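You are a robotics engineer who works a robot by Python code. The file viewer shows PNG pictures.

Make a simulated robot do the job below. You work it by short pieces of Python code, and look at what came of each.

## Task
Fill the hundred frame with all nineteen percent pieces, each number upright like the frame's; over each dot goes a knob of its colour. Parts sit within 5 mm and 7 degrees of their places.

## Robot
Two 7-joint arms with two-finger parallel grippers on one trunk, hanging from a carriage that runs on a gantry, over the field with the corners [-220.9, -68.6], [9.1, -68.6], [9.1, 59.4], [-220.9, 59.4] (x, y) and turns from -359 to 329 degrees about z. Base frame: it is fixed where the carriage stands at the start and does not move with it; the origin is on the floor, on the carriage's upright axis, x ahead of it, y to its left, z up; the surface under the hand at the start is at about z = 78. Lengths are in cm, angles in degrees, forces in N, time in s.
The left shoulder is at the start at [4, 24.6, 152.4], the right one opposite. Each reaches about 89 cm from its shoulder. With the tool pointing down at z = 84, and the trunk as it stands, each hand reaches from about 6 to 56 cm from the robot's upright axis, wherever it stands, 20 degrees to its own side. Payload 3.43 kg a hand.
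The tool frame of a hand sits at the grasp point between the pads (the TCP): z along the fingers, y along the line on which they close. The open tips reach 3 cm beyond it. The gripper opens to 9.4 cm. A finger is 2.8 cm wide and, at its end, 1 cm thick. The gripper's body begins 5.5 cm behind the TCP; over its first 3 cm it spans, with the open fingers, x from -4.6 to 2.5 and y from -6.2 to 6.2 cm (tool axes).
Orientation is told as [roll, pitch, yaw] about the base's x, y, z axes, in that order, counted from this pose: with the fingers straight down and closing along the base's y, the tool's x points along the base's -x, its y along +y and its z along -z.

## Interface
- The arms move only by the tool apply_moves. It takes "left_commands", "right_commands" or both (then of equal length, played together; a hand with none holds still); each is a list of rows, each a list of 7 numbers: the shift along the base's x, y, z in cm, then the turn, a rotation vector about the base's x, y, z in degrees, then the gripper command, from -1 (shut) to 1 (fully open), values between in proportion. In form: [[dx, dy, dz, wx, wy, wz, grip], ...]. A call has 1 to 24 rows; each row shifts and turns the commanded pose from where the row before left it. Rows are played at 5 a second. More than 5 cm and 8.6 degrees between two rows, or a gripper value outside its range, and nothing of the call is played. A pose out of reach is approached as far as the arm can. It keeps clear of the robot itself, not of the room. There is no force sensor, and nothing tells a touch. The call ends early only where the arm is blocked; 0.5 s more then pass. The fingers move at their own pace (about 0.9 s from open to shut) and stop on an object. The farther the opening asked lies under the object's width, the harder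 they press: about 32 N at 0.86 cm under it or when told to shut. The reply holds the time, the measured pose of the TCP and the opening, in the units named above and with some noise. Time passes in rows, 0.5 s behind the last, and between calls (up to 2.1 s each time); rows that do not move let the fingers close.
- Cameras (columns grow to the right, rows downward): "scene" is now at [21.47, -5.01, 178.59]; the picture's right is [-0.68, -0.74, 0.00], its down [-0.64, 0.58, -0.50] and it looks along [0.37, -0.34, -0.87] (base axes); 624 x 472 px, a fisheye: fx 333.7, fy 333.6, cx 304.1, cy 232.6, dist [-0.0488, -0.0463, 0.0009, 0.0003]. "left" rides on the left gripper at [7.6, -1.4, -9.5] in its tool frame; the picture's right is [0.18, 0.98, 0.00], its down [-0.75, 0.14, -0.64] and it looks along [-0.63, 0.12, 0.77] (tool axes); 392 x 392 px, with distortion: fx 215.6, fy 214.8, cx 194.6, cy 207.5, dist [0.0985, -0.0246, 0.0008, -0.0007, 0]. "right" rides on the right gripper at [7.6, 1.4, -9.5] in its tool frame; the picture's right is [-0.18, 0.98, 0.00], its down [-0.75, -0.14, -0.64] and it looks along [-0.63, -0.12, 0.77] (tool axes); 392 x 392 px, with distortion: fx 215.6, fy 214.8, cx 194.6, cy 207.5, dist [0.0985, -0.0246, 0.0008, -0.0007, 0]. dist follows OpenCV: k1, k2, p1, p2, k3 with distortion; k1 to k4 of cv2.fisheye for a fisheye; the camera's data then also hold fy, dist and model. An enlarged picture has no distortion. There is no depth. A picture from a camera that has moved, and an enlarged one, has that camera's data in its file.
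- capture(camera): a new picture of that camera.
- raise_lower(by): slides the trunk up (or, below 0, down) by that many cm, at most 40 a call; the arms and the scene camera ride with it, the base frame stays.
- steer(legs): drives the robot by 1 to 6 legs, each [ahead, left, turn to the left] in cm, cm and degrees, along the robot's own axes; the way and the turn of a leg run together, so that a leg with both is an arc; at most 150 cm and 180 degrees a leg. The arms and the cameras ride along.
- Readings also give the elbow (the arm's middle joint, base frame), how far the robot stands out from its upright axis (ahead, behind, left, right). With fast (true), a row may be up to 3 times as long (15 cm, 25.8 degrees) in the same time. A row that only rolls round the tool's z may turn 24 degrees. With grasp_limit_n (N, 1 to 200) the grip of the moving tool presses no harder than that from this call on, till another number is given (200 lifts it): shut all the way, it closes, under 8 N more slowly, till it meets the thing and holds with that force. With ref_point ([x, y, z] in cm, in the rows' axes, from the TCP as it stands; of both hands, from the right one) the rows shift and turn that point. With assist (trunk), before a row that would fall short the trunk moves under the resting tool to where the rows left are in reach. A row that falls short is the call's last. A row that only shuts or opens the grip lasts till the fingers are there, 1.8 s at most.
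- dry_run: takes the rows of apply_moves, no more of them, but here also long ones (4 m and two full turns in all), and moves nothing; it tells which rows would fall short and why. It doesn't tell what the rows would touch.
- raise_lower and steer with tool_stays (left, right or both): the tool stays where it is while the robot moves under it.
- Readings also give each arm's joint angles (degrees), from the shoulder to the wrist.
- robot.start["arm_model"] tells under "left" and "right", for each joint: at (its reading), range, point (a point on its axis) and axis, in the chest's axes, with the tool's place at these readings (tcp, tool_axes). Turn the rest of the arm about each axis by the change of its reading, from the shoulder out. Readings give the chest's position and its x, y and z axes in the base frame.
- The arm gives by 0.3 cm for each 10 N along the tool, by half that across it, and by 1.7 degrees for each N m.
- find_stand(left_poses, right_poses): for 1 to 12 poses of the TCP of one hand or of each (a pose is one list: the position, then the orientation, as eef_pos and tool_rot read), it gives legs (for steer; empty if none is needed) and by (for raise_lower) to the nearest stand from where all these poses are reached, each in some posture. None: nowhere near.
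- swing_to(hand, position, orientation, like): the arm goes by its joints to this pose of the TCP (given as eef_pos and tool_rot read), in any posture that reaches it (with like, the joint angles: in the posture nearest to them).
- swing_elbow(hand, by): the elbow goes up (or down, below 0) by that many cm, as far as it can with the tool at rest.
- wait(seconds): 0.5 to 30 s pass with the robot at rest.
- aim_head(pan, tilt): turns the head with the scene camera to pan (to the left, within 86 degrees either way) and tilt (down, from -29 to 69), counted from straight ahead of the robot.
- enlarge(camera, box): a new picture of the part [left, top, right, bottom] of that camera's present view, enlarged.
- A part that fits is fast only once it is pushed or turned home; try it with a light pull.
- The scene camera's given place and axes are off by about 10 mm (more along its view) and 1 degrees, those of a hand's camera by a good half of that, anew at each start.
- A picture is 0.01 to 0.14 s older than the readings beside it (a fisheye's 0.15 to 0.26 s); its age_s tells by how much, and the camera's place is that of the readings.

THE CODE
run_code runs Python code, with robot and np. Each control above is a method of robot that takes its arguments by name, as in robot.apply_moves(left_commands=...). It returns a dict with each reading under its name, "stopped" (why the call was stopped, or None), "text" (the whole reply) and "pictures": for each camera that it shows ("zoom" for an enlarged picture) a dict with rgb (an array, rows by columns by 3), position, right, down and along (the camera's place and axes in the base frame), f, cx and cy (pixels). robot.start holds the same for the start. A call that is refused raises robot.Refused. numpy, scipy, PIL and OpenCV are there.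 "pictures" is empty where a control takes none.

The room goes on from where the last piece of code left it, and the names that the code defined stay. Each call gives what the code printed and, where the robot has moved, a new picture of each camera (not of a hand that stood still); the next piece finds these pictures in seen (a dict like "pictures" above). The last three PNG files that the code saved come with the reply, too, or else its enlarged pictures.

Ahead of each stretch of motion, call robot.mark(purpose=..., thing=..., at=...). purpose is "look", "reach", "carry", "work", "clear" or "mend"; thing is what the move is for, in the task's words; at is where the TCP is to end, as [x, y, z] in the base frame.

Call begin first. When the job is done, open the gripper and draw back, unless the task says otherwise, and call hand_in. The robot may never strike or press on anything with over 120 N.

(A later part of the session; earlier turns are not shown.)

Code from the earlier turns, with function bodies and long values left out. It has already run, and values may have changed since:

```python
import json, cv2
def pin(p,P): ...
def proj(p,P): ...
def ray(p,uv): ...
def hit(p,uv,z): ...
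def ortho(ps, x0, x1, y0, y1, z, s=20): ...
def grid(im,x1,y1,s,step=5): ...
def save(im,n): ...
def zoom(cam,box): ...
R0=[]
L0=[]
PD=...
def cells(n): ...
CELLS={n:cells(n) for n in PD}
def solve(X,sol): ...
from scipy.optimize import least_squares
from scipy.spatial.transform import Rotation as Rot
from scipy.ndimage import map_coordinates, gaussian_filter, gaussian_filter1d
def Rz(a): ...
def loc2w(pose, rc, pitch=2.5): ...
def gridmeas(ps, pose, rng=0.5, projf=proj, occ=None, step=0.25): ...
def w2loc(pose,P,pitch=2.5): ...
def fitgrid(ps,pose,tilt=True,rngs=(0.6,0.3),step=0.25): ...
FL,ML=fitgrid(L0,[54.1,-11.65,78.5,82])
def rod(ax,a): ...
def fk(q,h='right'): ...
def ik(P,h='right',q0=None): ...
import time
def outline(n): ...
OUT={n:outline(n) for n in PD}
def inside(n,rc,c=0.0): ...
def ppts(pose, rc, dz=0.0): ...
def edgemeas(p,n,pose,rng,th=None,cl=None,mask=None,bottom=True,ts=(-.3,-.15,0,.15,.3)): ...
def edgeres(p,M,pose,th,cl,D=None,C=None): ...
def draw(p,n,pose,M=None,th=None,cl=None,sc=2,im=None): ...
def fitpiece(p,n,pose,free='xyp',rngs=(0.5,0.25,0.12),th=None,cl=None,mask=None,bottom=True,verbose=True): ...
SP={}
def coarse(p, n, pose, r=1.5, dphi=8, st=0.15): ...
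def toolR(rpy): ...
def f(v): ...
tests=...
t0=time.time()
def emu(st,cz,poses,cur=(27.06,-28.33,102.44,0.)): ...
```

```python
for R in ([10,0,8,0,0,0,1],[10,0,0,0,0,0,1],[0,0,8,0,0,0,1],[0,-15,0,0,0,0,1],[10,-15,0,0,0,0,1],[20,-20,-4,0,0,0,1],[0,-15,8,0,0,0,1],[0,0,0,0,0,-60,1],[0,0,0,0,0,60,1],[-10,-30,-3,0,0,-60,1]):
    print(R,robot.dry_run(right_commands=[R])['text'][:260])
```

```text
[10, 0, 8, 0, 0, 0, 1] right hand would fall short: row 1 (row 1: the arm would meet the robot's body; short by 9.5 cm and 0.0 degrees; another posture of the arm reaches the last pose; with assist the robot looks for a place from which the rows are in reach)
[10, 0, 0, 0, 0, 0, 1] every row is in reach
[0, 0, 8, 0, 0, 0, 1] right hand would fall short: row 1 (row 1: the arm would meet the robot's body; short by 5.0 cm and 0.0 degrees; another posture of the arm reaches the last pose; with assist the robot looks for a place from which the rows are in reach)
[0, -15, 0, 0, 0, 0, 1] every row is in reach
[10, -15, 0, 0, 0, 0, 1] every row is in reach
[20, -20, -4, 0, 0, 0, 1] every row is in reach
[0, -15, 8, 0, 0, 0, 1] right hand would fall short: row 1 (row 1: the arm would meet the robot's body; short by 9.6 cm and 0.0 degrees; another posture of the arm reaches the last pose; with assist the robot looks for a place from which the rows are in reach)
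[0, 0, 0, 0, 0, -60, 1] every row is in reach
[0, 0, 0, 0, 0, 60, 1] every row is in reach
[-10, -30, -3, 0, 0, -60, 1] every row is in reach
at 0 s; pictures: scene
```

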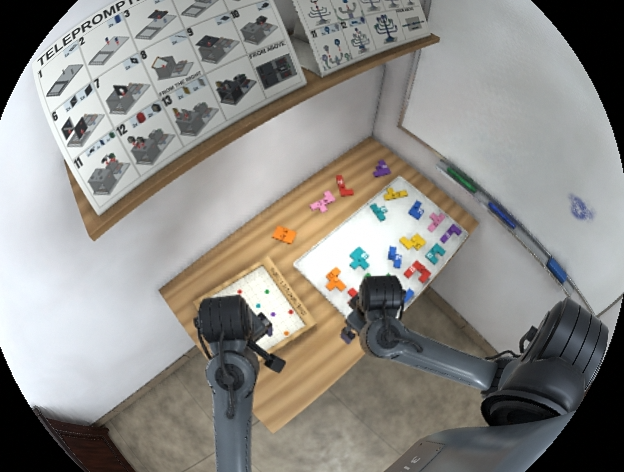

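```python
for R in ([[0,0,0,0,0,70,1],[0,0,10,0,0,0,1]],[[0,0,0,0,0,-70,1],[0,0,10,0,0,0,1]]):
    print(R,robot.dry_run(right_commands=R)['text'][:160])
def emu(st,cz,poses,cur=(27.06,-28.33,102.44,0.)):
    rows=[[10,-15,-3,0,0,0,1]]; c=np.array(cur)+[10,-15,-3,0]
    for p in poses:
        P=Rz(-st[2])@(np.array(p[:3])-[st[0],st[1],0])+[0,0,152.53-cz]; w=np.r_[P,p[3]-st[2]]; d=w-c; c=w
        rows.append([d[0],d[1],d[2],0,0,d[3],1])
    L=[[-18,30,-12,0,0,30,1]]+[[0,0,0,0,0,0,1]]*len(poses)
    r=robot.dry_run(right_commands=[[float(x) for x in r] for r in rows],left_commands=L)
    return r.get('right hand would fall short','ok')
tests={'pu5':[(27,-85,88,-60),(27,-85,83,-60),(27,-85,88,-60),(42,-50,88,25),(43,-1,88,110),(43,-1,83,110)],
 'te5':[(27,-73,88,-30),(27,-73,83,-30),(27,-73,88,-30),(64,-2,88,52),(64,-2,83,52)],
 'pu6':[(66,-87,88,30),(66,-87,83,30),(66,-87,88,30),(49,-17,88,-43),(49,-17,83,-43)],
 'gr6':[(26,-38,88,0),(26,-38,83,0),(26,-38,88,0),(58,-10,88,82),(58,-10,83,82)],
 'bl6':[(26,-51,88,0),(26,-51,83,0),(26,-51,88,0),(46,-9,88,-8),(46,-9,83,-8)]}
for st,cz in [((9,-20,20),142),((9,-22,30),144),((9,-12,8),140)]:
    for k,v in tests.items(): print(st,cz,k,emu(st,cz,v)[:190])
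```

```text
[[0, 0, 0, 0, 0, 70, 1], [0, 0, 10, 0, 0, 0, 1]] every row is in reach
[[0, 0, 0, 0, 0, -70, 1], [0, 0, 10, 0, 0, 0, 1]] every row is in reach
(9, -20, 20) 142 pu5 row 6 (row 6: the arm would meet the robot's body; short by 0.6 cm and 1.0 degrees; the last pose is in reach with the trunk moved by -15.0 cm; with assist the robot looks for a place from w
(9, -20, 20) 142 te5 row 5 (row 5: the arm would meet the robot's body; short by 10.1 cm and 11.0 degrees; the last pose is in reach with the trunk moved by -15.0 cm; with assist the robot looks for a place from
(9, -20, 20) 142 pu6 row 2, 3, 4 (row 2: the arm is stretched; short by 3.0 cm and 1.0 degrees; the last pose is in reach with the trunk moved by 10.0 cm; with assist the robot looks for a place from which the r
(9, -20, 20) 142 gr6 row 2, 3, 4, 6 (row 2: the arm would meet the robot's body; short by 8.9 cm and 5.0 degrees; another posture of the arm reaches the last pose; with assist the robot looks for a place from wh
(9, -20, 20) 142 bl6 row 2, 3, 4, 5, 6 (row 2: the arm would meet the robot's body; short by 12.9 cm and 8.0 degrees; the last pose is in reach with the trunk moved by -45.0 cm; with assist the robot looks for a
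(9, -22, 30) 144 pu5 row 5, 6, 7 (row 5: the arm would meet the robot's body; short by 17.1 cm and 38.0 degrees; the last pose is in reach with the trunk moved by 10.0 cm; with assist the robot looks for a place
(9, -22, 30) 144 te5 row 5, 6 (row 5: the arm would meet the robot's body; short by 71.8 cm and 73.0 degrees; another posture of the arm reaches the last pose; with assist the robot looks for a place from which 
(9, -22, 30) 144 pu6 row 2, 3, 4 (row 2: the arm is stretched; short by 1.7 cm and 0.0 degrees; another posture of the arm reaches the last pose; with assist the robot looks for a place from which the rows are i
(9, -22, 30) 144 gr6 row 2, 3, 4, 5 (row 2: the arm would meet the robot's body; short by 15.6 cm and 12.0 degrees; another posture of the arm reaches the last pose; with assist the robot looks for a place from 
(9, -22, 30) 144 bl6 row 2, 3, 4, 5, 6 (row 2: the arm would meet the robot's body; short by 19.5 cm and 15.0 degrees; the last pose is in reach with the trunk moved by -50.0 cm; with assist the robot looks for 
(9, -12, 8) 140 pu5 ok
(9, -12, 8) 140 te5 ok
(9, -12, 8) 140 pu6 row 2, 3, 4, 5 (row 2: the arm is stretched; short by 10.5 cm and 6.0 degrees; the last pose is in reach with the trunk moved by -45.0 cm; with assist the robot looks for a place from which 
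(9, -12, 8) 140 gr6 row 2, 3, 4 (row 2: the arm would meet the robot's body; short by 1.8 cm and 1.0 degrees; another posture of the arm reaches the last pose; with assist the robot looks for a place from which
(9, -12, 8) 140 bl6 row 3 (row 3: the arm would meet the robot's body; short by 5.0 cm and 0.0 degrees; the last pose is in reach with the trunk moved by 10.0 cm; with assist the robot looks for a place from wh
at 0 s; pictures: scene
```

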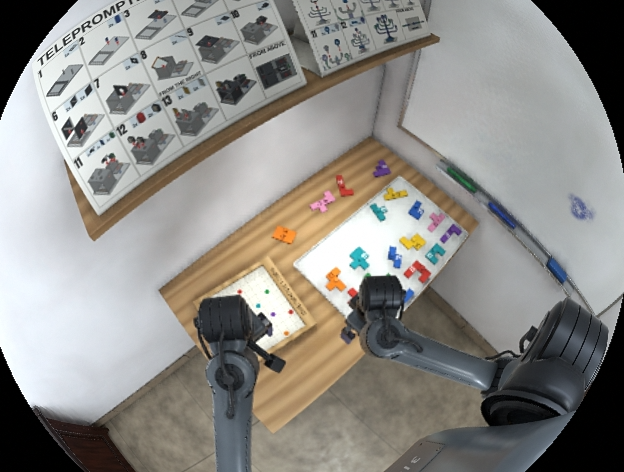

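```python
R=[[0,0,0,0,0,0,1],[10,20,0,0,0,60,1]]
print(robot.dry_run(right_commands=R)['text'][:200])
print(robot.dry_run(right_commands=R,left_commands=[[-18,30,-12,0,0,30,1],[0,0,0,0,0,0,1]])['text'][:200])
# at which rise does each yaw meet the forearm?
for yaw in (-150,-100,-60,-40,-20,0,20,40,60,90,120):
    r=robot.dry_run(right_commands=[[0,0,0,0,0,yaw,1]]+[[0,0,2,0,0,0,1]]*9)
    print(yaw,r['text'][:150])
```

```text
right hand would fall short: row 2 (row 2: the arm would meet the other arm; short by 6.3 cm and 17.0 degrees; the last pose is in reach with the trunk moved by -35.0 cm; with assist the robot looks f
every row is in reach
-150 right hand would fall short: row 7, 8, 9, 10 (row 7: joint 6 at its end (1 is at the shoulder); short by 0.8 cm and 0.0 degrees; the last pose is in r
-100 right hand would fall short: row 7, 8, 9, 10 (row 7: joint 6 at its end (1 is at the shoulder); short by 0.7 cm and 0.0 degrees; the last pose is in r
-60 right hand would fall short: row 7, 8, 9, 10 (row 7: joint 6 at its end (1 is at the shoulder); short by 0.8 cm and 0.0 degrees; the last pose is in r
-40 right hand would fall short: row 7, 8, 9, 10 (row 7: joint 6 at its end (1 is at the shoulder); short by 0.8 cm and 0.0 degrees; the last pose is in r
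-20 right hand would fall short: row 4, 5, 6, 7, 8, 9, 10 (row 4: the arm would meet the robot's body; short by 1.0 cm and 0.0 degrees; the last pose is i
0 right hand would fall short: row 3, 4, 5, 6, 7, 8, 9, 10 (row 3: the arm would meet the robot's body; short by 1.0 cm and 0.0 degrees; the last pose i
20 right hand would fall short: row 4, 5, 6, 7, 8, 9, 10 (row 4: the arm would meet the robot's body; short by 1.4 cm and 0.0 degrees; the last pose is i
40 right hand would fall short: row 7, 8, 9, 10 (row 7: joint 6 at its end (1 is at the shoulder); short by 0.8 cm and 0.0 degrees; the last pose is in r
60 right hand would fall short: row 7, 8, 9, 10 (row 7: joint 6 at its end (1 is at the shoulder); short by 0.8 cm and 0.0 degrees; the last pose is in r
90 right hand would fall short: row 7, 8, 9, 10 (row 7: joint 6 at its end (1 is at the shoulder); short by 0.8 cm and 0.0 degrees; the last pose is in r
120 right hand would fall short: row 7, 8, 9, 10 (row 7: joint 6 at its end (1 is at the shoulder); short by 0.7 cm and 0.0 degrees; the last pose is in r
at 0 s; pictures: scene
```

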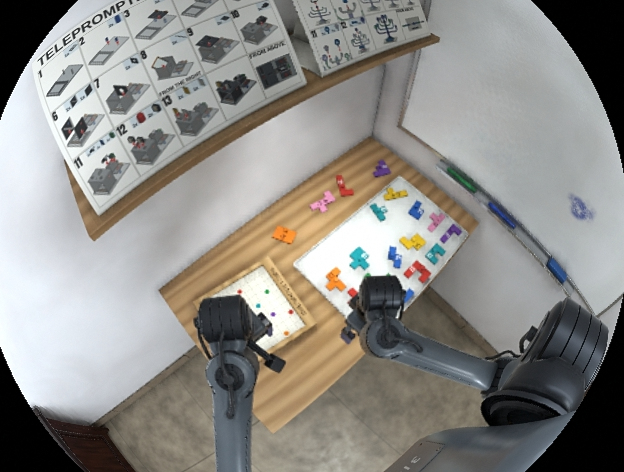

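```python
LOG=[]
def show(r):
    print(r['stopped'],'t',r.get('clock'),'R',r['right_eef_pos'],r['right_tool_rot'],'open',r['right_opening'],'q',r['right_joint angles'],'el',r['right_elbow'],'chest',r['chest position'])
    LOG.append({k:v for k,v in r.items() if k!='pictures'})
robot.mark(purpose='reach',thing='purple 5% piece',at=[27.5,-85.3,82.5])
r=robot.steer(legs=[[7.45,-13.6,9]]); show(r); print(r['text'])
V1=[zoom('right',[u,v,u+98,v+98]) for u in range(0,300,90) for v in (0,80,160)]
r=robot.raise_lower(by=-12); show(r); print(r['text'])
V2=[zoom('right',[u,v,u+98,v+98]) for u in range(0,300,90) for v in (0,80,160)]
save(V2[5]['rgb'],'o.png')
```

```text
None t 1.6 R [39.95, -36.08, 102.46] [0.0, 0.1, 9.4] open 9.37 q [-21.5, 16.8, -16.4, 120.0, 63.8, -100.0, -41.8] el [9.07, -46.59, 121.07] chest [8.58, -12.46, 152.44]
clock: 1.6
left_eef_pos: [47.74, -10.96, 111.54]
left_tool_rot: [0.1, 0.1, 9.3]
left_opening: 9.42
left_joint angles: [12.5, -6.4, -43.8, 97.8, 11.1, -111.7, 33.7]
left_elbow: [18.89, 8.07, 120.09]
right_eef_pos: [39.95, -36.08, 102.46]
right_tool_rot: [0.0, 0.1, 9.4]
right_opening: 9.37
right_joint angles: [-21.5, 16.8, -16.4, 120.0, 63.8, -100.0, -41.8]
right_elbow: [9.07, -46.59, 121.07]
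trunk travel left (down, up): [-67.7, 10.4]
robot x, y, heading: [8.34, -12.66, 9.4]
stands out: [44.3, 12.2, 30.9, 40.5]
chest position: [8.58, -12.46, 152.44]
chest axes: [[0.9866, 0.1633, 0.0001], [-0.1633, 0.9866, -0.0001], [-0.0001, 0.0001, 1.0]]
head pan, tilt: [-42.5, 60.0]
None t 3.6 R [39.87, -36.07, 90.46] [0.0, 0.1, 9.4] open 9.37 q [-21.5, 16.9, -16.6, 120.1, 63.9, -100.0, -41.8] el [8.84, -46.65, 108.97] chest [8.62, -12.49, 140.41]
clock: 3.6
left_eef_pos: [47.74, -10.95, 99.49]
left_tool_rot: [0.1, 0.1, 9.3]
left_opening: 9.42
left_joint angles: [12.5, -6.4, -43.8, 97.8, 11.1, -111.7, 33.7]
left_elbow: [18.92, 7.89, 108.47]
right_eef_pos: [39.87, -36.07, 90.46]
right_tool_rot: [0.0, 0.1, 9.4]
right_opening: 9.37
right_joint angles: [-21.5, 16.9, -16.6, 120.1, 63.9, -100.0, -41.8]
right_elbow: [8.84, -46.65, 108.97]
trunk travel left (down, up): [-55.7, 22.4]
robot x, y, heading: [8.38, -12.7, 9.4]
stands out: [44.2, 12.2, 31.0, 40.5]
chest position: [8.62, -12.49, 140.41]
chest axes: [[0.9865, 0.1636, 0.0001], [-0.1636, 0.9865, 0.0002], [0.0, -0.0002, 1.0]]
head pan, tilt: [-42.5, 60.0]
at 4 s; pictures: scene, right, left, o.png
```

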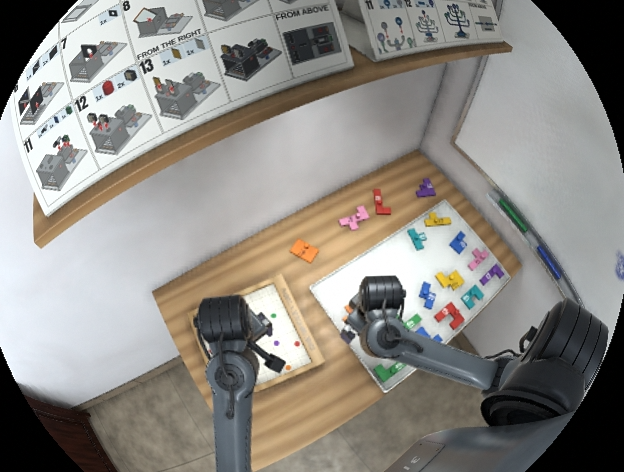

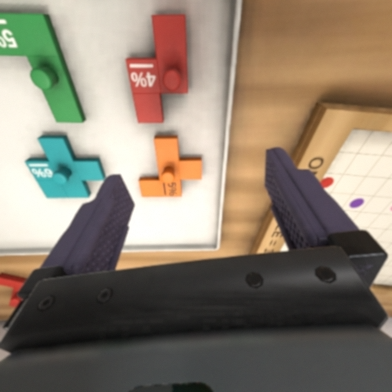

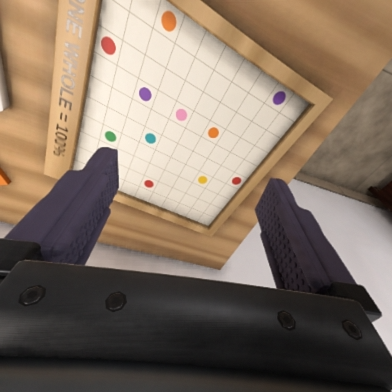

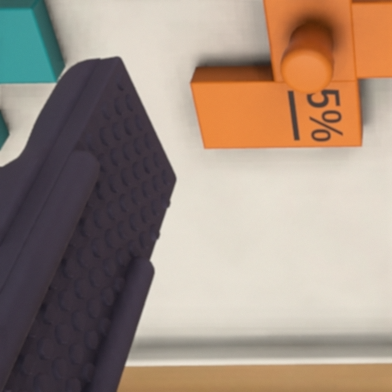

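```python
for r,V in ((robot.start,R0),(LOG[0],V1),(LOG[1],V2)):
    Rt=toolR(r['right_tool_rot']); Pt=np.array(r['right_eef_pos']); p=V[0]
    print(Rt.T@(p['position']-Pt),(Rt.T@p['right']).round(4),(Rt.T@p['along']).round(4))
def pzoom(cam,base,n,pose,minbox=66):
    rc=np.array([(a+i,b+j) for a,b in CELLS[n] for i in(-.6,.6) for j in(-.6,.6)]); uv=proj(base,ppts(pose[:4],rc))
    lo=uv.min(0)-4; hi=uv.max(0)+4; c=(lo+hi)/2; s=max((hi-lo).max(),minbox); W=base['rgb'].shape[1];H=base['rgb'].shape[0]
    l=np.clip(c[0]-s/2,0,W-s); t=np.clip(c[1]-s/2,0,H-s); return zoom(cam,[l,t,l+s,t+s])
V2P={}; ims=[]
for n,xy in dict(orange5=(45.2,-39.5),red4=(36,-38),green5=(36.3,-48.3),teal6=(45.2,-51)).items():
    po=[xy[0],xy[1],77.8,PD[n][2]]; p=pzoom('right',seen['right'],n,po); V2P[n]=p
    p0=coarse(p,n,po,dphi=2); v,M=fitpiece(p,n,p0,free='xyzpc',rngs=(0.3,0.2,0.1),bottom=False); ims.append(draw(p,n,v[:6],M,v[6],v[7]))
save(np.vstack([np.hstack(ims[:2]),np.hstack(ims[2:])]),'o.png')
_=fitgrid(V1,[54.9,-11.15,77.8,82.4]); _=fitgrid(V2,[54.9,-11.15,77.8,82.4])
L2=[zoom('left',[u,v,u+98,v+98]) for u in range(70,260,85) for v in (0,80,140)]
_=fitgrid(L2,FL)
```

```text
[ 7.53375695  1.49       -9.31316306] [-0.1836  0.983   0.0006] [-0.6299 -0.1181  0.7677]
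[ 7.71505607  1.37586624 -9.38654899] [-0.1829  0.9831 -0.0014] [-0.6324 -0.1166  0.7658]
[ 7.59996536  1.39736327 -9.36674983] [-0.1831  0.9831 -0.0005] [-0.6328 -0.1174  0.7653]
orange5 59 [ 44.654 -39.089  78.321  89.92    0.      0.      1.      0.031] med 0.0026 inl 0.98
red4 46 [ 35.699 -37.833  78.258  -0.128   0.      0.      1.      0.028] med 0.0012 inl 0.89
green5 35 [ 35.68  -47.944  78.295  -0.118   0.      0.      1.      0.037] med 0.0028 inl 1.0
teal6 60 [ 44.656 -50.47   78.277  -0.111   0.      0.      1.      0.031] med 0.0014 inl 1.0
233 pose [ 54.368 -10.763  78.     82.435] rms 0.0045 ('tilt', array([ 54.358, -10.79 ,  77.896,  82.427,  -0.095,   0.059]), np.float64(0.0014))
22 pose [54.722 -8.257 78.389 82.341] rms 0.0005 ('tilt', array([ 53.737, -15.584,  78.342,  82.447,  -0.168,  -0.003]), np.float64(0.0004))
727 pose [ 53.631 -11.396  78.947  81.725] rms 0.0133 ('tilt', array([ 53.81 , -11.751,  79.013,  81.878,  -0.645,  -0.345]), np.float64(0.0026))
at 4 s; pictures: o.png
```

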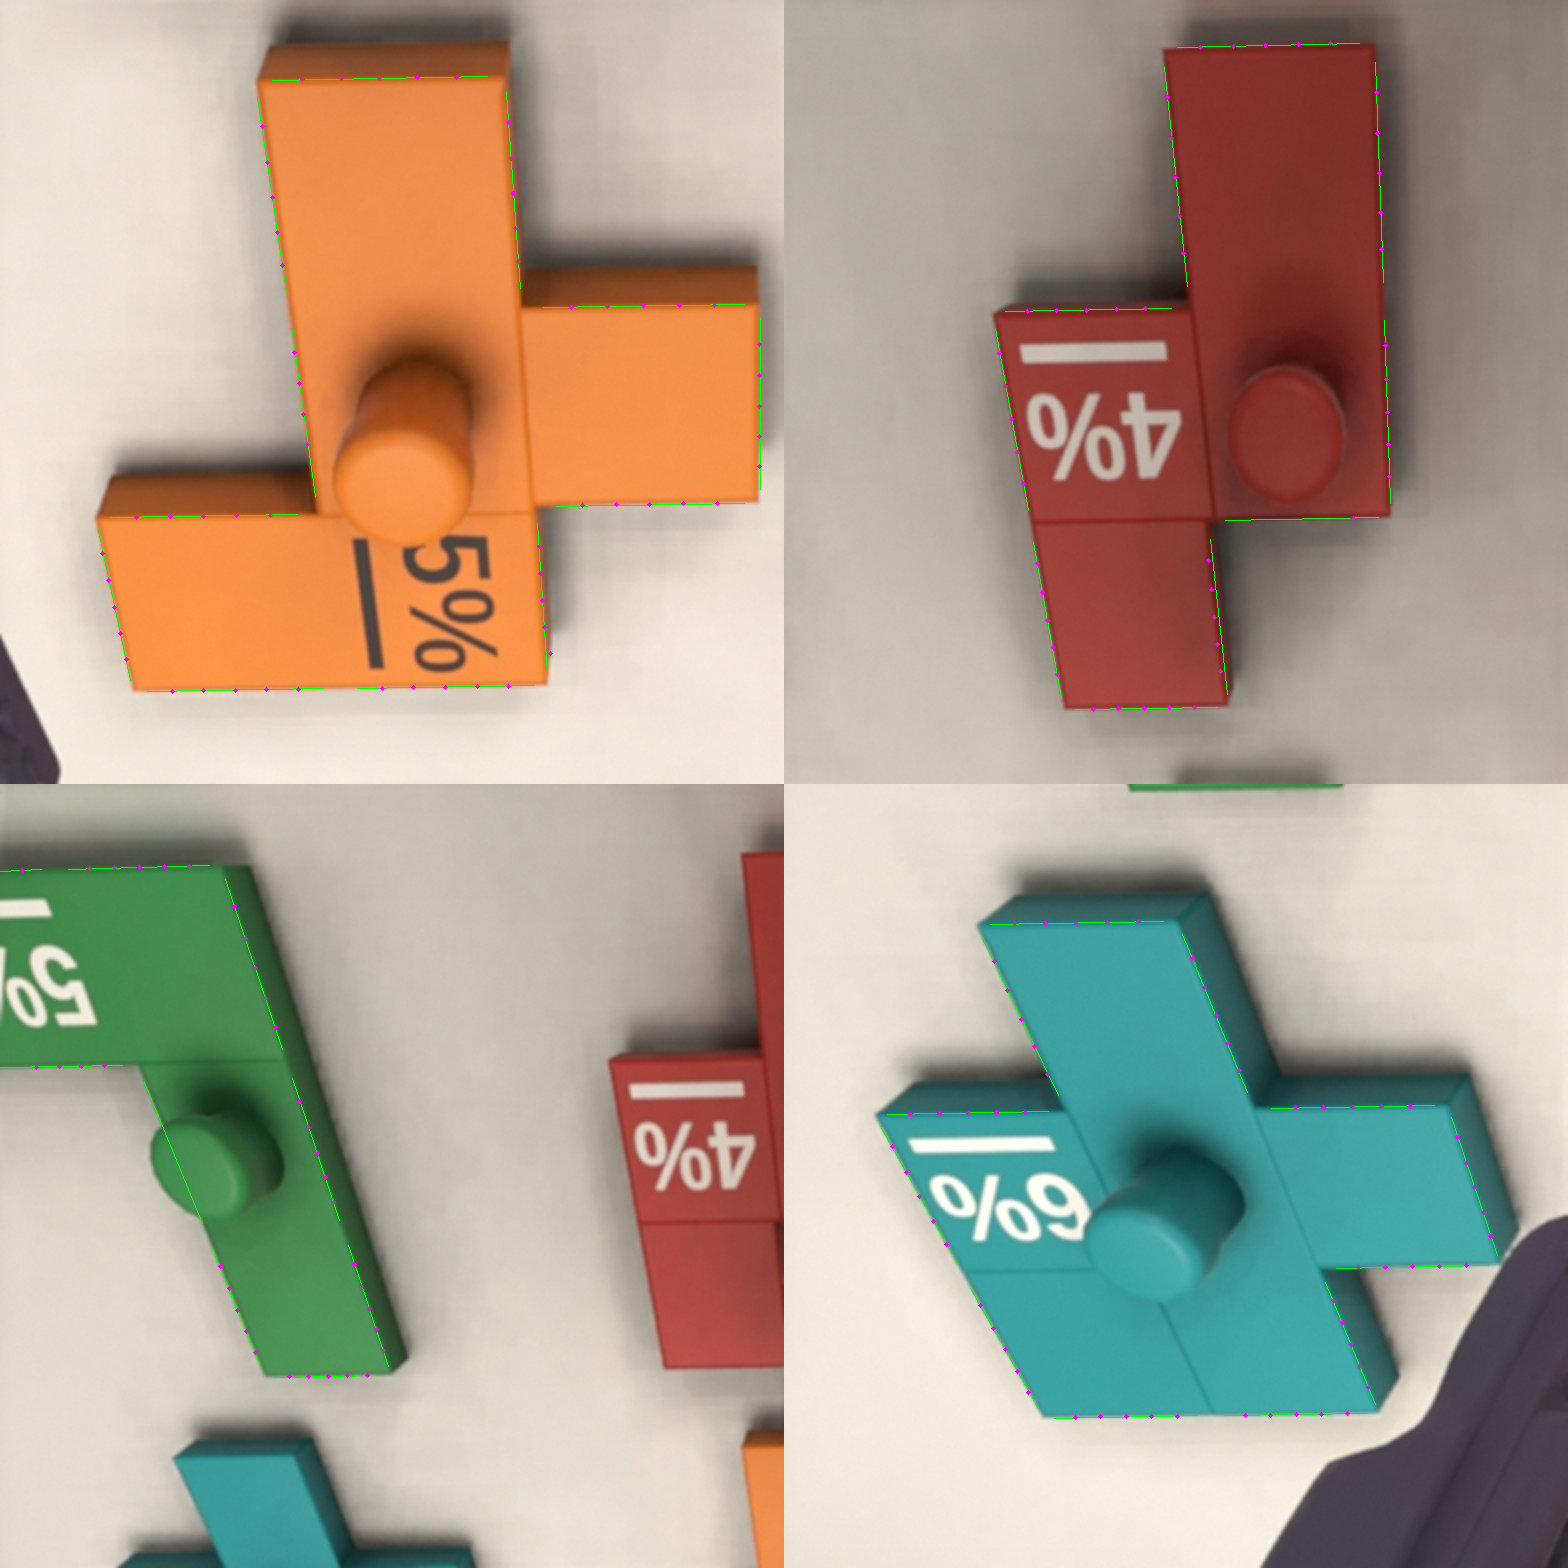

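```python
src=r'''
G=dict(P=2.4,PG=2.4,CL=0.03,TH=0.85,KH=1.8,KR=0.66,RIM=0.8,HALF=12.05,mount=np.zeros(6))
def rv(v): return Rot.from_rotvec(np.radians(v)).as_matrix()
def poseR(po):
    a=np.radians(po[3]); R=np.array([[-np.cos(a),np.sin(a),0],[-np.sin(a),-np.cos(a),0],[0,0,1.]])  # columns: row dir, col dir, up
    return rv([po[4],po[5],0])@R if len(po)>4 else R
def L2W(po,q): # q in cm (row, col, up)
    return np.asarray(q)@poseR(po).T+np.asarray(po[:3])
def W2L(po,P): return (np.asarray(P)-np.asarray(po[:3]))@poseR(po)
def mkview(tiles,rd,name='',cam='right'):
    p=tiles[0]; R=np.stack([p['right'],p['down'],p['along']],1); U,_,Vt=np.linalg.svd(R)
    V=dict(tiles=tiles,C0=np.array(p['position'],float),R0=U@Vt,name=name,cam=cam,d=np.zeros(6))
    if cam=='right': V.update(eef=np.array(rd['right_eef_pos']),rot=np.array(rd['right_tool_rot']),open=rd['right_opening'])
    return V
def campose(V,mount=None,d=None):
    m=(G['mount'] if V['cam']=='right' else G.get('m_'+V['cam'],np.zeros(6))) if mount is None else mount; d=V['d'] if d is None else d
    return V['C0']+V['R0']@m[:3]+d[:3], rv(d[3:])@V['R0']@rv(m[3:])
def tproj(t,C,R,P):
    x=(P-C)@R; return np.stack([t['cx']+t['f']*x[...,0]/x[...,2],t['cy']+t['f']*x[...,1]/x[...,2]],-1)
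_ax=np.array([[-0.1838,0.9830,0],[-0.7536,-0.1409,-0.6421],[-0.6312,-0.1180,0.7666]]).T
_U,_,_V=np.linalg.svd(_ax); RCT=_U@_V; CCT=np.array([7.62,1.42,-9.36])
def toolpose(V):
    Rt=rv(V['d'][3:])@V['R0']@RCT.T; return V['C0']+V['d'][:3]-Rt@CCT,Rt
def segbox(A,B,lo,hi):
    d=B-A; d=np.where(abs(d)<1e-9,1e-9,d); t0=(lo-A)/d; t1=(hi-A)/d
    return np.maximum(np.minimum(t0,t1).max(-1),0)<=np.minimum(np.maximum(t0,t1).min(-1),1)
def hidden(V,P,objs,me=None,mg=0.12,frame=None):
    C,R=campose(V); h=np.zeros(len(P),bool)
    if V['cam']=='right':
        T,Rt=toolpose(V); A=(P-T)@Rt; B=(C-T)@Rt; o=V['open']/2
        for s in (1,-1):
            for (x,y0,y1,z0,z1) in ((1.55,-.15,1.2,1.0,3.1),(1.7,-.25,2.0,-6,1.5)):
                ys=sorted([s*(o+y0),s*(o+y1)]); h|=segbox(A,B,np.array([-x-mg,ys[0]-mg,z0]),np.array([x+mg,ys[1]+mg,z1]))
        h|=segbox(A,B,np.array([-6,-8,-9.]),np.array([2.75,8,-5.2]))
    for n,po in objs.items():
        A=W2L(po,P); B=W2L(po,C)
        if np.abs(A[:,:2]).max(1).min()>16: continue
        for z in np.linspace(0,G['KH'],7):
            t=(z-A[:,2])/(B[2]-A[:,2]); W=A+(B-A)*t[:,None]; h|=(t>-0.003)&(np.hypot(W[:,0],W[:,1])<G['KR']+0.08+mg)
        if n==me: continue
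        A2=A+(B-A)*(0.2/(B[2]-A[:,2]))[:,None] if me is not None else A
        for a,b in CELLS[n]:
            c=np.array([a,b,0])*G['P']; e=G['P']/2+mg
            h|=segbox(A2,B,c+[-e,-e,-G['TH']],c+[e,e,0])
    if frame is not None:
        A=W2L(frame,P); B=W2L(frame,C); t=(G['RIM']-A[:,2])/(B[2]-A[:,2]); W=A+(B-A)*t[:,None]
        h|=(t>0)&(np.abs(W[:,:2]).max(1)>G['HALF']-mg)
    return h
def sample(V,po,q,nr,offs,al):
    # profiles across edges: q (N,3) local cm, nr (N,3) local normals
    C,R=campose(V); tn=np.stack([-nr[:,1],nr[:,0],0*nr[:,0]],1)
    Q=q[:,None,None,:]+nr[:,None,None,:]*offs[None,:,None,None]+tn[:,None,None,:]*al[None,None,:,None]
    W=L2W(po,Q); best=np.zeros(len(q)); prof=np.zeros((len(q),len(offs),3)); ppc=np.ones(len(q)); front=((W[:,0,0]-C)@R)[:,2]>1
    for t in V['tiles']:
        uv=tproj(t,C,R,W); h,w=t['rgb'].shape[:2]
        m=np.minimum(np.minimum(uv[...,0],w-1-uv[...,0]),np.minimum(uv[...,1],h-1-uv[...,1])).min((1,2))-1
        m=np.where((m>0)&front,t['f']+m*0.1,0); ok=m>best
        if not ok.any(): continue
        u=uv[ok].astype(np.float32); s=u.shape
        im=cv2.remap(t['rgb'].astype(np.float32),u[...,0].reshape(s[0],-1),u[...,1].reshape(s[0],-1),cv2.INTER_LINEAR).reshape(s[0],s[1],s[2],3)
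        prof[ok]=im.mean(2); best[ok]=m[ok]
        dn=(u[:,-1,0]-u[:,0,0])/(offs[-1]-offs[0]); dt=u[:,0,-1]-u[:,0,0]; dt/=np.linalg.norm(dt,axis=1)[:,None]
        ppc[ok]=abs(dn[:,0]*dt[:,1]-dn[:,1]*dt[:,0])
    return prof,ppc,best>0
def pack(V,po,q,nr,o,**kw):
    C,R=campose(V); x=(L2W(po,q+nr*o[:,None])-C)@R
    return dict(ray=x/x[:,2:3],nr=nr,**kw)
def mpiece(V,n,po,rng,objs={},ts=(-.33,-.165,0,.165,.33),gmin=1.5):
    E=OUT[n]; qc=np.array([np.r_[m+tn*t,0] for m,nr,tn in E for t in ts]); nr=np.array([np.r_[nr,0] for m,nr,tn in E for t in ts])
    q=qc*G['P']-nr*G['CL']; C,R=campose(V); v=W2L(po,C)-q; face=(v*nr).sum(1)/v[:,2]
    ob=dict(objs); ob[n]=po
    ok=~hidden(V,L2W(po,q),ob,me=n,mg=0.1+rng*.5)
    if rng>0.1: ok&=~((face>0)&(face*G['TH']<rng*.8))
    else: ok&=~((face>-0.02)&(face<0.08))
    if not ok.any(): return None
    qc,q,nr,face=qc[ok],q[ok],nr[ok],face[ok]
    st=0.005; offs=np.arange(-rng-0.04,rng+0.04+1e-6,st); prof,ppc,ok=sample(V,po,q,nr,offs,np.linspace(-.15,.15,9))
    o=np.zeros(len(q))
    for j in np.where(ok)[0]:
        sg=max(0.8/ppc[j]/st,2.); g=np.linalg.norm(gaussian_filter1d(prof[j],sg,axis=0,order=1,mode='nearest'),axis=1)/st/min(ppc[j],60)
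        pk=np.where((g[1:-1]>g[:-2])&(g[1:-1]>=g[2:]))[0]+1; pk=pk[abs(offs[pk])<=rng]
        if len(pk)==0 or g[pk].max()<gmin: ok[j]=False; continue
        if rng>0.1: i=pk[np.argmax(g[pk]*(1-.5*(offs[pk]/rng)**2))]
        else: i=pk[g[pk]>max(gmin,0.4*g[pk].max())*0.999][0]
        o[j]=offs[i]+st*.5*(g[i-1]-g[i+1])/(g[i-1]-2*g[i]+g[i+1]-1e-9)
    if not ok.any(): return None
    return pack(V,po,q[ok],nr[ok],o[ok],qc=qc[ok],face=face[ok],obj=n)
def mgrid(V,F,rng,objs={},step=0.2):
    ts=[t for t in np.arange(0.3,9.75,step) if min(t%1,1-t%1)>0.15]
    qc=np.array([(i-5,t-5,0) for i in range(1,10) for t in ts]+[(t-5,i-5,0) for i in range(1,10) for t in ts],float); N=len(qc)//2
    nr=np.array([(1,0,0)]*N+[(0,1,0)]*N,float); q=qc*G['PG']
    ok=~hidden(V,L2W(F,q),objs,mg=0.3,frame=F)
    if not ok.any(): return None
    qc,q,nr=qc[ok],q[ok],nr[ok]
    offs=np.arange(-rng-.12,rng+.12+1e-6,0.01); prof,ppc,ok=sample(V,F,q,nr,offs,np.linspace(-.15,.15,7)); o=np.zeros(len(q))
    for j in np.where(ok)[0]:
        v=prof[j].mean(1); ok[j]=False
        if np.median(v)<80 or ppc[j]<6: continue
        s=gaussian_filter1d(v,2.,mode='nearest'); d=(s[:-24]+s[24:])/2-s[12:-12]; i=np.argmax(d)+12; dep=d[i-12]
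        if dep<7 or abs(s[i-12]-s[i+12])>0.8*dep: continue
        wv=np.clip(np.linspace(s[i-12],s[i+12],25)-s[i-12:i+13]-dep*.3,0,None); o[j]=(wv*offs[i-12:i+13]).sum()/wv.sum(); ok[j]=True
    if not ok.any(): return None
    return pack(V,F,q[ok],nr[ok],o[ok],qc=qc[ok],obj='grid')
def resid(M,C,R,po,P=None,CL=None):
    g=M['obj']=='grid'; P=(G['PG'] if g else G['P']) if P is None else P; CL=0 if g else (G['CL'] if CL is None else CL)
    Ro=poseR(po); c=(C-np.asarray(po[:3]))@Ro; D=M['ray']@R.T@Ro; W=c-D*(c[2]/D[:,2])[:,None]
    return ((W-M['qc']*P)*M['nr']).sum(1)+CL
def fit(V,n,po,free='xyp',rngs=(0.3,0.15,0.07),objs={},verbose=True,prior=None):
    po=np.r_[po,0,0][:6].astype(float); C,R=campose(V); p0=po.copy()
    for j,rng in enumerate(rngs):
        fr=free if j>0 or len(rngs)==1 else [f for f in free if f in 'xyp']; idx=['xyzpab'.index(f) for f in fr]
        M=mgrid(V,po,rng,objs) if n=='grid' else mpiece(V,n,po,rng,objs)
        if M is None or len(M['ray'])<5:
            if verbose: print(n,'not seen')
            return po,None
        sg=np.array([2,2,1,10,3,3.]) if prior is None else np.array(prior,float)
        def f(u):
            w=po.copy(); w[idx]=u; return np.r_[resid(M,C,R,w),0.01*(u-p0[idx])/sg[idx]]
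        s=least_squares(f,po[idx],loss='cauchy',f_scale=max(0.008,rng/8)); po[idx]=s.x
    r=resid(M,C,R,po); M['r']=r; inl=abs(r)<0.025
    J=s.jac; M['sd']=np.sqrt(np.diag(np.linalg.pinv(J.T@J)))*0.015
    if verbose: print('%-8s n=%3d'%(n,len(r)),po.round(3),'med %.4f inl %.2f'%(np.median(abs(r)),inl.mean()),'sd',M['sd'].round(3))
    return po,M
def vortho(V,c,H,z,s=30,phi=0):
    # top view round c; picture's up is the direction phi
    C,R=campose(V); xs=(np.arange(int(2*H*s))+.5)/s-H; A,B=np.meshgrid(xs,xs,indexing='ij')
    W=L2W([c[0],c[1],z,phi],np.stack([A,B,0*A],-1)); out=np.zeros(A.shape+(3,),np.uint8); best=np.zeros(A.shape); fr=((W-C)@R)[...,2]>1
    for t in V['tiles']:
        uv=tproj(t,C,R,W).astype(np.float32); h,w=t['rgb'].shape[:2]
        m=np.minimum(np.minimum(uv[...,0],w-1-uv[...,0]),np.minimum(uv[...,1],h-1-uv[...,1])); m=np.where((m>0)&fr,t['f']+m*.1,0); ok=m>best
        out[ok]=cv2.remap(np.ascontiguousarray(t['rgb']),uv[...,0],uv[...,1],cv2.INTER_CUBIC)[ok]; best[ok]=m[ok]
    def px(P):
        P=np.asarray(P,float); Wp=C+(P-C)*((z-C[2])/(P[...,2:3]-C[2])); l=W2L([c[0],c[1],z,phi],Wp); return (l[...,[1,0]]+H)*s-.5
    return out,px
def overlay(im,px,V,n,po,M=None,col=(0,255,0)):
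    T=lambda u:tuple(int(round(x*16)) for x in u)
    if n!='grid':
        for m,nr,tn in OUT[n]:
            a,b=[px(L2W(po,np.r_[(m+tn*t)*G['P']-nr*G['CL'],0])) for t in(-.45,.45)]; cv2.line(im,T(a),T(b),col,1,cv2.LINE_AA,4)
    if M is not None:
        C,R=campose(V)
        for u,r in zip(px(C+M['ray']@R.T),M['r']): cv2.circle(im,T(u),24,(255,0,255) if abs(r)<0.025 else (255,0,0),-1,cv2.LINE_AA,4)
def locate(V,n,po,r=1.2,dphi=4):
    s=16; H=10; im,px=vortho(V,po,H,po[2],s,po[3]); im=cv2.GaussianBlur(im.astype(np.float32),(0,0),.8)
    vis=[c for c in CELLS[n] if not hidden(V,L2W(po,np.array([[c[0]*G['P'],c[1]*G['P'],0]])),{})[0]] or CELLS[n]
    pk=np.median(np.vstack([im[int((a*G['P']+H)*s)-10:int((a*G['P']+H)*s)+10,int((b*G['P']+H)*s)-10:int((b*G['P']+H)*s)+10].reshape(-1,3) for a,b in vis]),0)
    ch=lambda a:a/(a.sum(-1,keepdims=True)+20)
    m=np.exp(-(np.linalg.norm(ch(im)-ch(pk),axis=-1)/0.06)**2-((im.sum(-1)-pk.sum())/(0.25*pk.sum()+1))**2).astype(np.float32)
    h=H-r; xs=(np.arange(int(2*h*s))+.5)/s-h; A,B=np.meshgrid(xs,xs,indexing='ij'); W=L2W([0,0,0,po[3]],np.stack([A,B,0*A],-1)); best=None
    for d in np.arange(-dphi,dphi+.1,1.):
        T=inside(n,W2L([0,0,0,po[3]+d],W)[...,:2]/G['P']).astype(np.float32); T=T*2-cv2.dilate(T,np.ones((9,9),np.uint8))
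        _,mx,_,l=cv2.minMaxLoc(cv2.matchTemplate(m,T,cv2.TM_CCORR))
        if best is None or mx>best[0]: best=(mx,np.r_[L2W(po[:4],[l[1]/s-r,l[0]/s-r,0]),po[3]+d])
    return best[1]
'''
open('vis.py','w').write(src); exec(src)
VS=[mkview(R0,robot.start,'start'),mkview(V1,LOG[0],'v1'),mkview(V2+list(V2P.values()),LOG[1],'v2')]
POS={}
for n in PD:
    POS[n]=np.array([PD[n][1][0]+0.4,PD[n][1][1]+0.5,79.15,SP[n][3] if n in SP else PD[n][2],0,0])
POS['green6'][:2]=(25.8,-37.7);POS['blue6'][:2]=(26.8,-51);POS['red4'][:2]=(35.6,-37.7);POS['green5'][:2]=(35.6,-47.6)
FRM=np.array([53.6,-11.6,79.2,82.4,0,0]); OBS=[]
for k,(V,ns) in enumerate(zip(VS,[['orange5','red4','green5','green6','blue6','blue4'],['orange5','red4','green5','teal6','blue4','teal4','orange6'],['orange5','red4','green5','teal6']])):
    print(V['name'])
    for n in ns:
        po,M=fit(V,n,locate(V,n,POS[n],dphi=1),'xyzp')
        if M is not None and np.mean(abs(M['r'])<0.025)>0.7 and len(M['r'])>20: OBS.append((k,M)); POS[n]=po
    po,M=fit(V,'grid',FRM,'xyzp' if k<2 else 'xy',rngs=(0.6,0.2,0.1)); OBS.append((k,M))
    if k<2: FRM=po
```

```text
start
orange5  n= 58 [ 44.196 -38.979  79.114  89.902   0.      0.   ] med 0.0020 inl 1.00 sd [0.023 0.012 0.03  0.066]
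red4     n= 46 [ 35.728 -37.878  78.84    0.031   0.      0.   ] med 0.0066 inl 0.91 sd [0.037 0.029 0.075 0.136]
green5   n= 38 [ 35.635 -47.541  79.     -0.14    0.      0.   ] med 0.0053 inl 1.00 sd [0.021 0.036 0.052 0.19 ]
green6   n= 68 [ 25.833 -37.817  78.947  -0.112   0.      0.   ] med 0.0108 inl 0.68 sd [0.01  0.015 0.032 0.071]
blue6    n= 64 [ 26.981 -51.074  79.05   89.826   0.      0.   ] med 0.0029 inl 1.00 sd [0.006 0.019 0.026 0.059]
blue4    n= 40 [ 37.509 -58.841  79.207 -58.245   0.      0.   ] med 0.0033 inl 0.95 sd [0.023 0.048 0.046 0.105]
grid     n= 77 [ 53.515 -11.775  79.175  82.415   0.      0.   ] med 0.0012 inl 1.00 sd [0.02  0.005 0.02  0.033]
v1
orange5  n= 45 [ 44.185 -38.955  79.218  89.933   0.      0.   ] med 0.0020 inl 1.00 sd [0.015 0.007 0.036 0.068]
red4     n= 30 [ 35.591 -37.754  79.138  -0.094   0.      0.   ] med 0.0024 inl 0.70 sd [0.026 0.019 0.124 0.121]
green5   n= 41 [ 35.589 -47.511  79.074  -0.163   0.      0.   ] med 0.0044 inl 1.00 sd [0.009 0.017 0.044 0.104]
teal6    n= 60 [ 44.199 -49.884  79.138  -0.062   0.      0.   ] med 0.0024 inl 1.00 sd [0.011 0.013 0.028 0.067]
blue4    n= 25 [ 37.558 -58.94   78.333 -58.303   0.      0.   ] med 0.0008 inl 1.00 sd [0.013 0.059 0.096 0.106]
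teal4    n= 18 [ 51.733 -68.606  79.082 -15.64    0.      0.   ] med 0.0094 inl 0.89 sd [0.065 0.102 0.106 0.181]
orange6  n= 40 [  68.485  -39.236   78.868 -154.632    0.       0.   ] med 0.0026 inl 1.00 sd [0.038 0.005 0.036 0.104]
grid     n= 81 [ 53.498 -11.752  79.315  82.426   0.      0.   ] med 0.0035 inl 1.00 sd [0.007 0.01  0.015 0.023]
v2
orange5  n= 59 [ 44.155 -38.964  79.178  89.935   0.      0.   ] med 0.0032 inl 0.86 sd [0.017 0.007 0.026 0.073]
red4     n= 33 [ 35.65  -37.827  78.857  -0.106   0.      0.   ] med 0.0028 inl 0.61 sd [0.014 0.013 0.043 0.208]
green5   n= 30 [ 35.539 -47.495  79.151  -0.043   0.      0.   ] med 0.0034 inl 0.80 sd [0.014 0.026 0.05  0.126]
teal6    n= 43 [ 44.154 -49.886  79.142  -0.125   0.      0.   ] med 0.0017 inl 1.00 sd [0.013 0.017 0.022 0.073]
grid not seen
at 4 s; pictures: none, as the robot has not moved
```

```python
V=VS[2]; ims=[]
for n in ['orange5','red4','teal6']:
    po,M=fit(V,n,POS[n],'xyzp',rngs=(0.2,0.12,))
    print(np.c_[M['face'],M['r']*100].round(2)[::2].T)
    im,px=vortho(V,po,4.2,po[2],60,po[3]); ims.append(im)
save(np.hstack(ims),'o.png')
for n in ['orange5','red4','teal6','green5']:
    po,M=fit(V,n,POS[n],'xyzp',rngs=(0.2,0.12,),verbose=False); C,R=campose(V)
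    s=least_squares(lambda u:resid(M,C,R,u[:4],CL=np.where(M['face']>0,u[4],u[5])),np.r_[po[:4],.03,.03],loss='cauchy',f_scale=.01); print(n,s.x.round(3))
    s=least_squares(lambda u:resid(M,C,R,u[:4],CL=u[4]),np.r_[po[:4],.03],loss='cauchy',f_scale=.01); print(n,s.x.round(3))
VL=mkview(L2,None,'l2','left'); VL0=mkview(L0,None,'l0','left')
fl,M=fit(VL,'grid',[53.3,-11.4,80.1,81.8],'xyzpab',rngs=(0.6,0.3,0.1),prior=[9,9,9,99,99,99])
fl0,M=fit(VL0,'grid',[53,-11.5,79.9,81.8],'xyzpab',rngs=(0.6,0.3,0.1),prior=[9,9,9,99,99,99])
```

```text
orange5  n= 49 [ 44.154 -38.966  79.179  89.92    0.      0.   ] med 0.0035 inl 1.00 sd [0.012 0.006 0.02  0.068]
[[-0.75 -0.75 -0.75 -0.2  -0.2  -0.32 -0.32 -0.75 -0.75 -0.75  0.64  0.64 -0.03 -0.03 -0.03 -0.64 -0.64  0.52  0.52  0.52 -0.2  -0.2   0.41  0.41  0.41]
 [ 0.45  0.54  0.25 -0.28 -0.07  0.08  0.11  0.08  0.44  0.38  0.16  0.18 -0.76 -0.65 -0.6  -0.45 -0.2  -0.01  0.51 -0.13 -0.56 -0.48 -0.36  0.31  0.15]]
red4     n= 33 [ 35.559 -37.757  79.128  -0.093   0.      0.   ] med 0.0014 inl 0.85 sd [0.006 0.007 0.026 0.099]
[[-0.26 -0.26 -0.26 -0.34 -0.34 -0.26 -0.26 -0.26  0.15  0.15 -0.   -0.   -0.   -0.14 -0.14 -0.22 -0.22]
 [-0.16  0.    0.14 -0.06  0.14 -0.09 -0.39 -0.41 -5.96 -6.04  0.11  0.09  0.12 -0.16 -0.    0.28  0.05]]
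teal6    n= 42 [ 44.153 -49.885  79.143  -0.126   0.      0.   ] med 0.0017 inl 1.00 sd [0.012 0.016 0.021 0.069]
[[ 0.52  0.52  0.52 -0.85 -0.85 -0.75 -0.75 -0.85 -0.85 -0.85  0.41  0.41 -0.73 -0.73 -0.73  0.62  0.62  0.52  0.52  0.52  0.5 ]
 [-0.04  0.02 -0.58 -0.02  0.1  -0.29 -0.19 -0.16 -0.17 -0.08  0.05 -0.07  0.02  0.36  1.04  0.42  0.35 -0.47 -0.2  -0.04 -0.02]]
orange5 [ 44.149 -38.966  79.199  89.911   0.023   0.037]
orange5 [ 44.149 -38.964  79.187  89.916   0.031]
red4 [ 35.559 -37.756  79.121  -0.071   0.094   0.028]
red4 [ 35.553 -37.756  79.163  -0.051   0.036]
teal6 [ 73.187 -79.049  79.132  -0.128 -29.063  29.12 ]
teal6 [ 44.16  -49.893  79.132  -0.128   0.028]
green5 [ 35.54  -47.454  79.16   -0.062   0.068   0.033]
green5 [ 35.523 -47.414  79.268   0.011   0.053]
grid     n=509 [ 53.101 -11.499  80.175  81.877   0.637   0.352] med 0.0017 inl 1.00 sd [0.002 0.001 0.004 0.008 0.023 0.021]
grid     n=483 [ 52.88  -11.523  79.905  81.896   0.665   0.143] med 0.0020 inl 1.00 sd [0.003 0.001 0.007 0.009 0.025 0.022]
at 4 s; pictures: o.png
```

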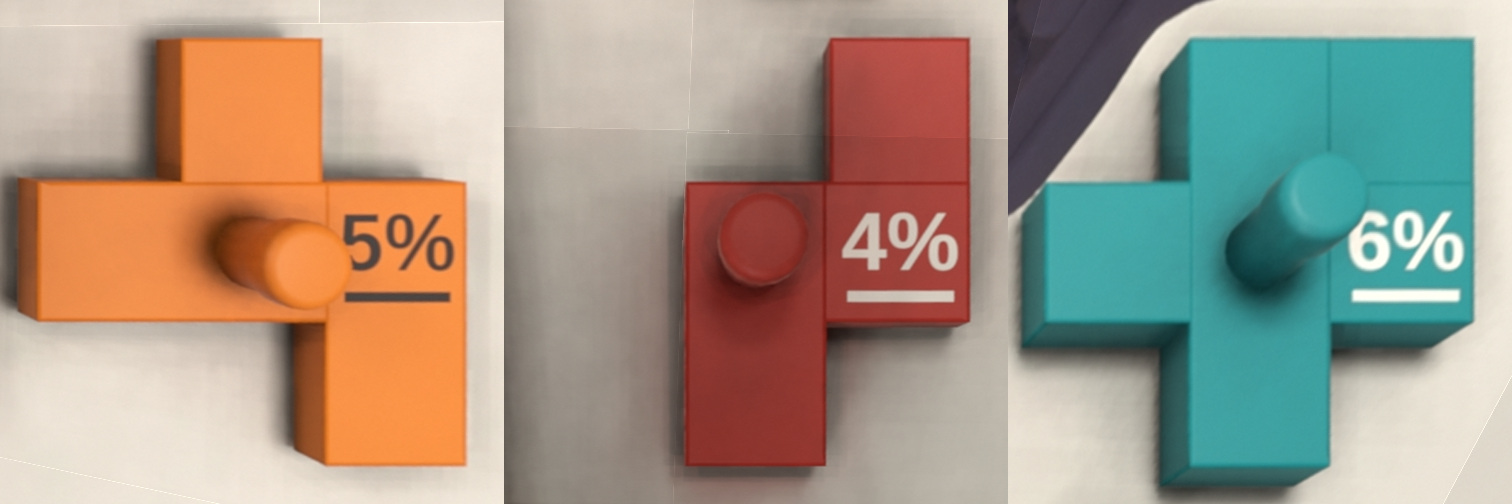

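```python
import matplotlib; matplotlib.use('Agg'); import matplotlib.pyplot as plt
fig,ax=plt.subplots(4,1,figsize=(14,12))
for k,nr in enumerate([(1,0,0),(-1,0,0),(0,1,0),(0,-1,0)]):
    nr=np.array(nr,float); tn=np.array([-nr[1],nr[0],0])
    for V,F in ((VL,fl),(VL0,fl0),(VS[0],fit(VS[0],'grid',FRM,'xyzpab',verbose=False)[0]),(VS[1],fit(VS[1],'grid',FRM,'xyzpab',verbose=False)[0])):
        for t in (-8.4,-3.6,6.0):
            q=(nr*12+tn*t)[None]; offs=np.arange(-1.2,1.6,0.005)
            pr,ppc,ok=sample(V,F,q,nr[None],offs,np.linspace(-.3,.3,9))
            if ok[0] and pr[0,:30].mean()>120:
                v=W2L(F,campose(V)[0])-q[0]; ax[k].plot(offs,pr[0].mean(1),label='%s t%g slope %.3f'%(V['name'],t,-(v@nr)/v[2]))
    ax[k].legend(fontsize=7,loc='upper right'); ax[k].set_xticks(np.arange(-1.2,1.6,.1)); ax[k].grid(); ax[k].set_title(str(nr))
plt.tight_layout(); plt.savefig('o.png')
```

```text
Traceback (most recent call last):
  File "code24", line 2, in <module>
    import matplotlib; matplotlib.use('Agg'); import matplotlib.pyplot as plt
    ^^^^^^^^^^^^^^^^^
ModuleNotFoundError: No module named 'matplotlib'
at 4 s; pictures: none, as the robot has not moved
```

```python
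FV=[(VL,fl),(VL0,fl0),(VS[0],fit(VS[0],'grid',FRM,'xyzpab',verbose=False)[0]),(VS[1],fit(VS[1],'grid',FRM,'xyzpab',verbose=False)[0])]
rows=[]
for k,nr in enumerate([(1,0,0),(-1,0,0),(0,1,0),(0,-1,0)]):
    nr=np.array(nr,float); tn=np.array([-nr[1],nr[0],0])
    for V,F in FV:
        for t in (-8.4,6.0):
            q=(nr*12+tn*t)[None]; offs=np.arange(-1.0,2.0,0.0025)
            pr,ppc,ok=sample(V,F,q,nr[None],offs,np.linspace(-.3,.3,9))
            if ok[0] and pr[0,:30].mean()>120:
                v=W2L(F,campose(V)[0])-q[0]; im=np.repeat(pr.astype(np.uint8),40,0).copy()
                g=np.linalg.norm(gaussian_filter1d(pr[0],6,axis=0,order=1),axis=1); pk=np.where((g[1:-1]>g[:-2])&(g[1:-1]>=g[2:])&(g[1:-1]>0.2*g.max()))[0]+1
                print(nr[:2],V['name'],t,'slope %.3f'%(-(v@nr)/v[2]),offs[pk].round(3),g[pk].round(1))
                cv2.putText(im,'%s %s %.2f'%(nr[:2],V['name'],-(v@nr)/v[2]),(2,25),0,.5,(0,0,0),1)
                for o in np.arange(-.2,1.,.1): cv2.line(im,(int((o+1)*400),0),(int((o+1)*400),12 if abs(o)<.01 else 5),(255,0,0),1)
                rows.append(im)
save(np.vstack(rows),'o.png')
```

```text
[1. 0.] l0 -8.4 slope 0.355 [-0.41  -0.278 -0.205 -0.02   0.11   0.335  0.49   0.575  1.437  1.625] [0.9 1.3 1.3 3.2 0.8 1.4 1.2 2.1 1.6 1.2]
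[1. 0.] start -8.4 slope -0.228 [-0.548 -0.43  -0.323 -0.168 -0.02   0.855  1.067  1.897] [0.6 0.7 0.8 1.3 0.8 1.8 0.6 0.5]
[1. 0.] start 6.0 slope -0.228 [-0.345 -0.163  0.842  0.955  1.107  1.962] [0.9 1.7 1.7 0.9 1.2 2.8]
[1. 0.] v1 -8.4 slope -0.453 [-0.328  0.615  0.81   1.722  1.915] [2.3 3.9 3.1 3.4 4. ]
[1. 0.] v1 6.0 slope -0.453 [-0.33   0.61   1.745  1.91 ] [2.2 1.2 2.2 3.7]
[-1.  0.] l2 -8.4 slope 0.534 [0.025 0.512 0.695] [3.1 0.9 0.9]
[-1.  0.] l2 6.0 slope 0.534 [0.025 0.425 0.52  0.692] [3.4 1.  1.2 0.9]
[-1.  0.] l0 -8.4 slope 0.230 [-0.14   0.015  0.15   0.257  0.395  1.78 ] [0.7 2.8 0.7 0.8 0.8 2.6]
[-1.  0.] l0 6.0 slope 0.230 [-0.135  0.015  0.155  0.255  0.392  1.785] [1.  3.4 1.1 1.3 1.1 4.3]
[0. 1.] l2 6.0 slope 0.839 [-0.003  0.625  0.735] [3.8 0.8 0.9]
[0. 1.] l0 6.0 slope 0.841 [-0.008  0.617  0.732] [3.8 0.8 1.1]
[0. 1.] v1 -8.4 slope 0.919 [0.005 0.73 ] [2.4 0.9]
[ 0. -1.] l0 6.0 slope -0.256 [-0.475 -0.353 -0.148 -0.008  1.227  1.295  1.525  1.752] [3.3 1.  3.5 2.5 1.4 2.6 0.9 3.2]
at 4 s; pictures: o.png
```

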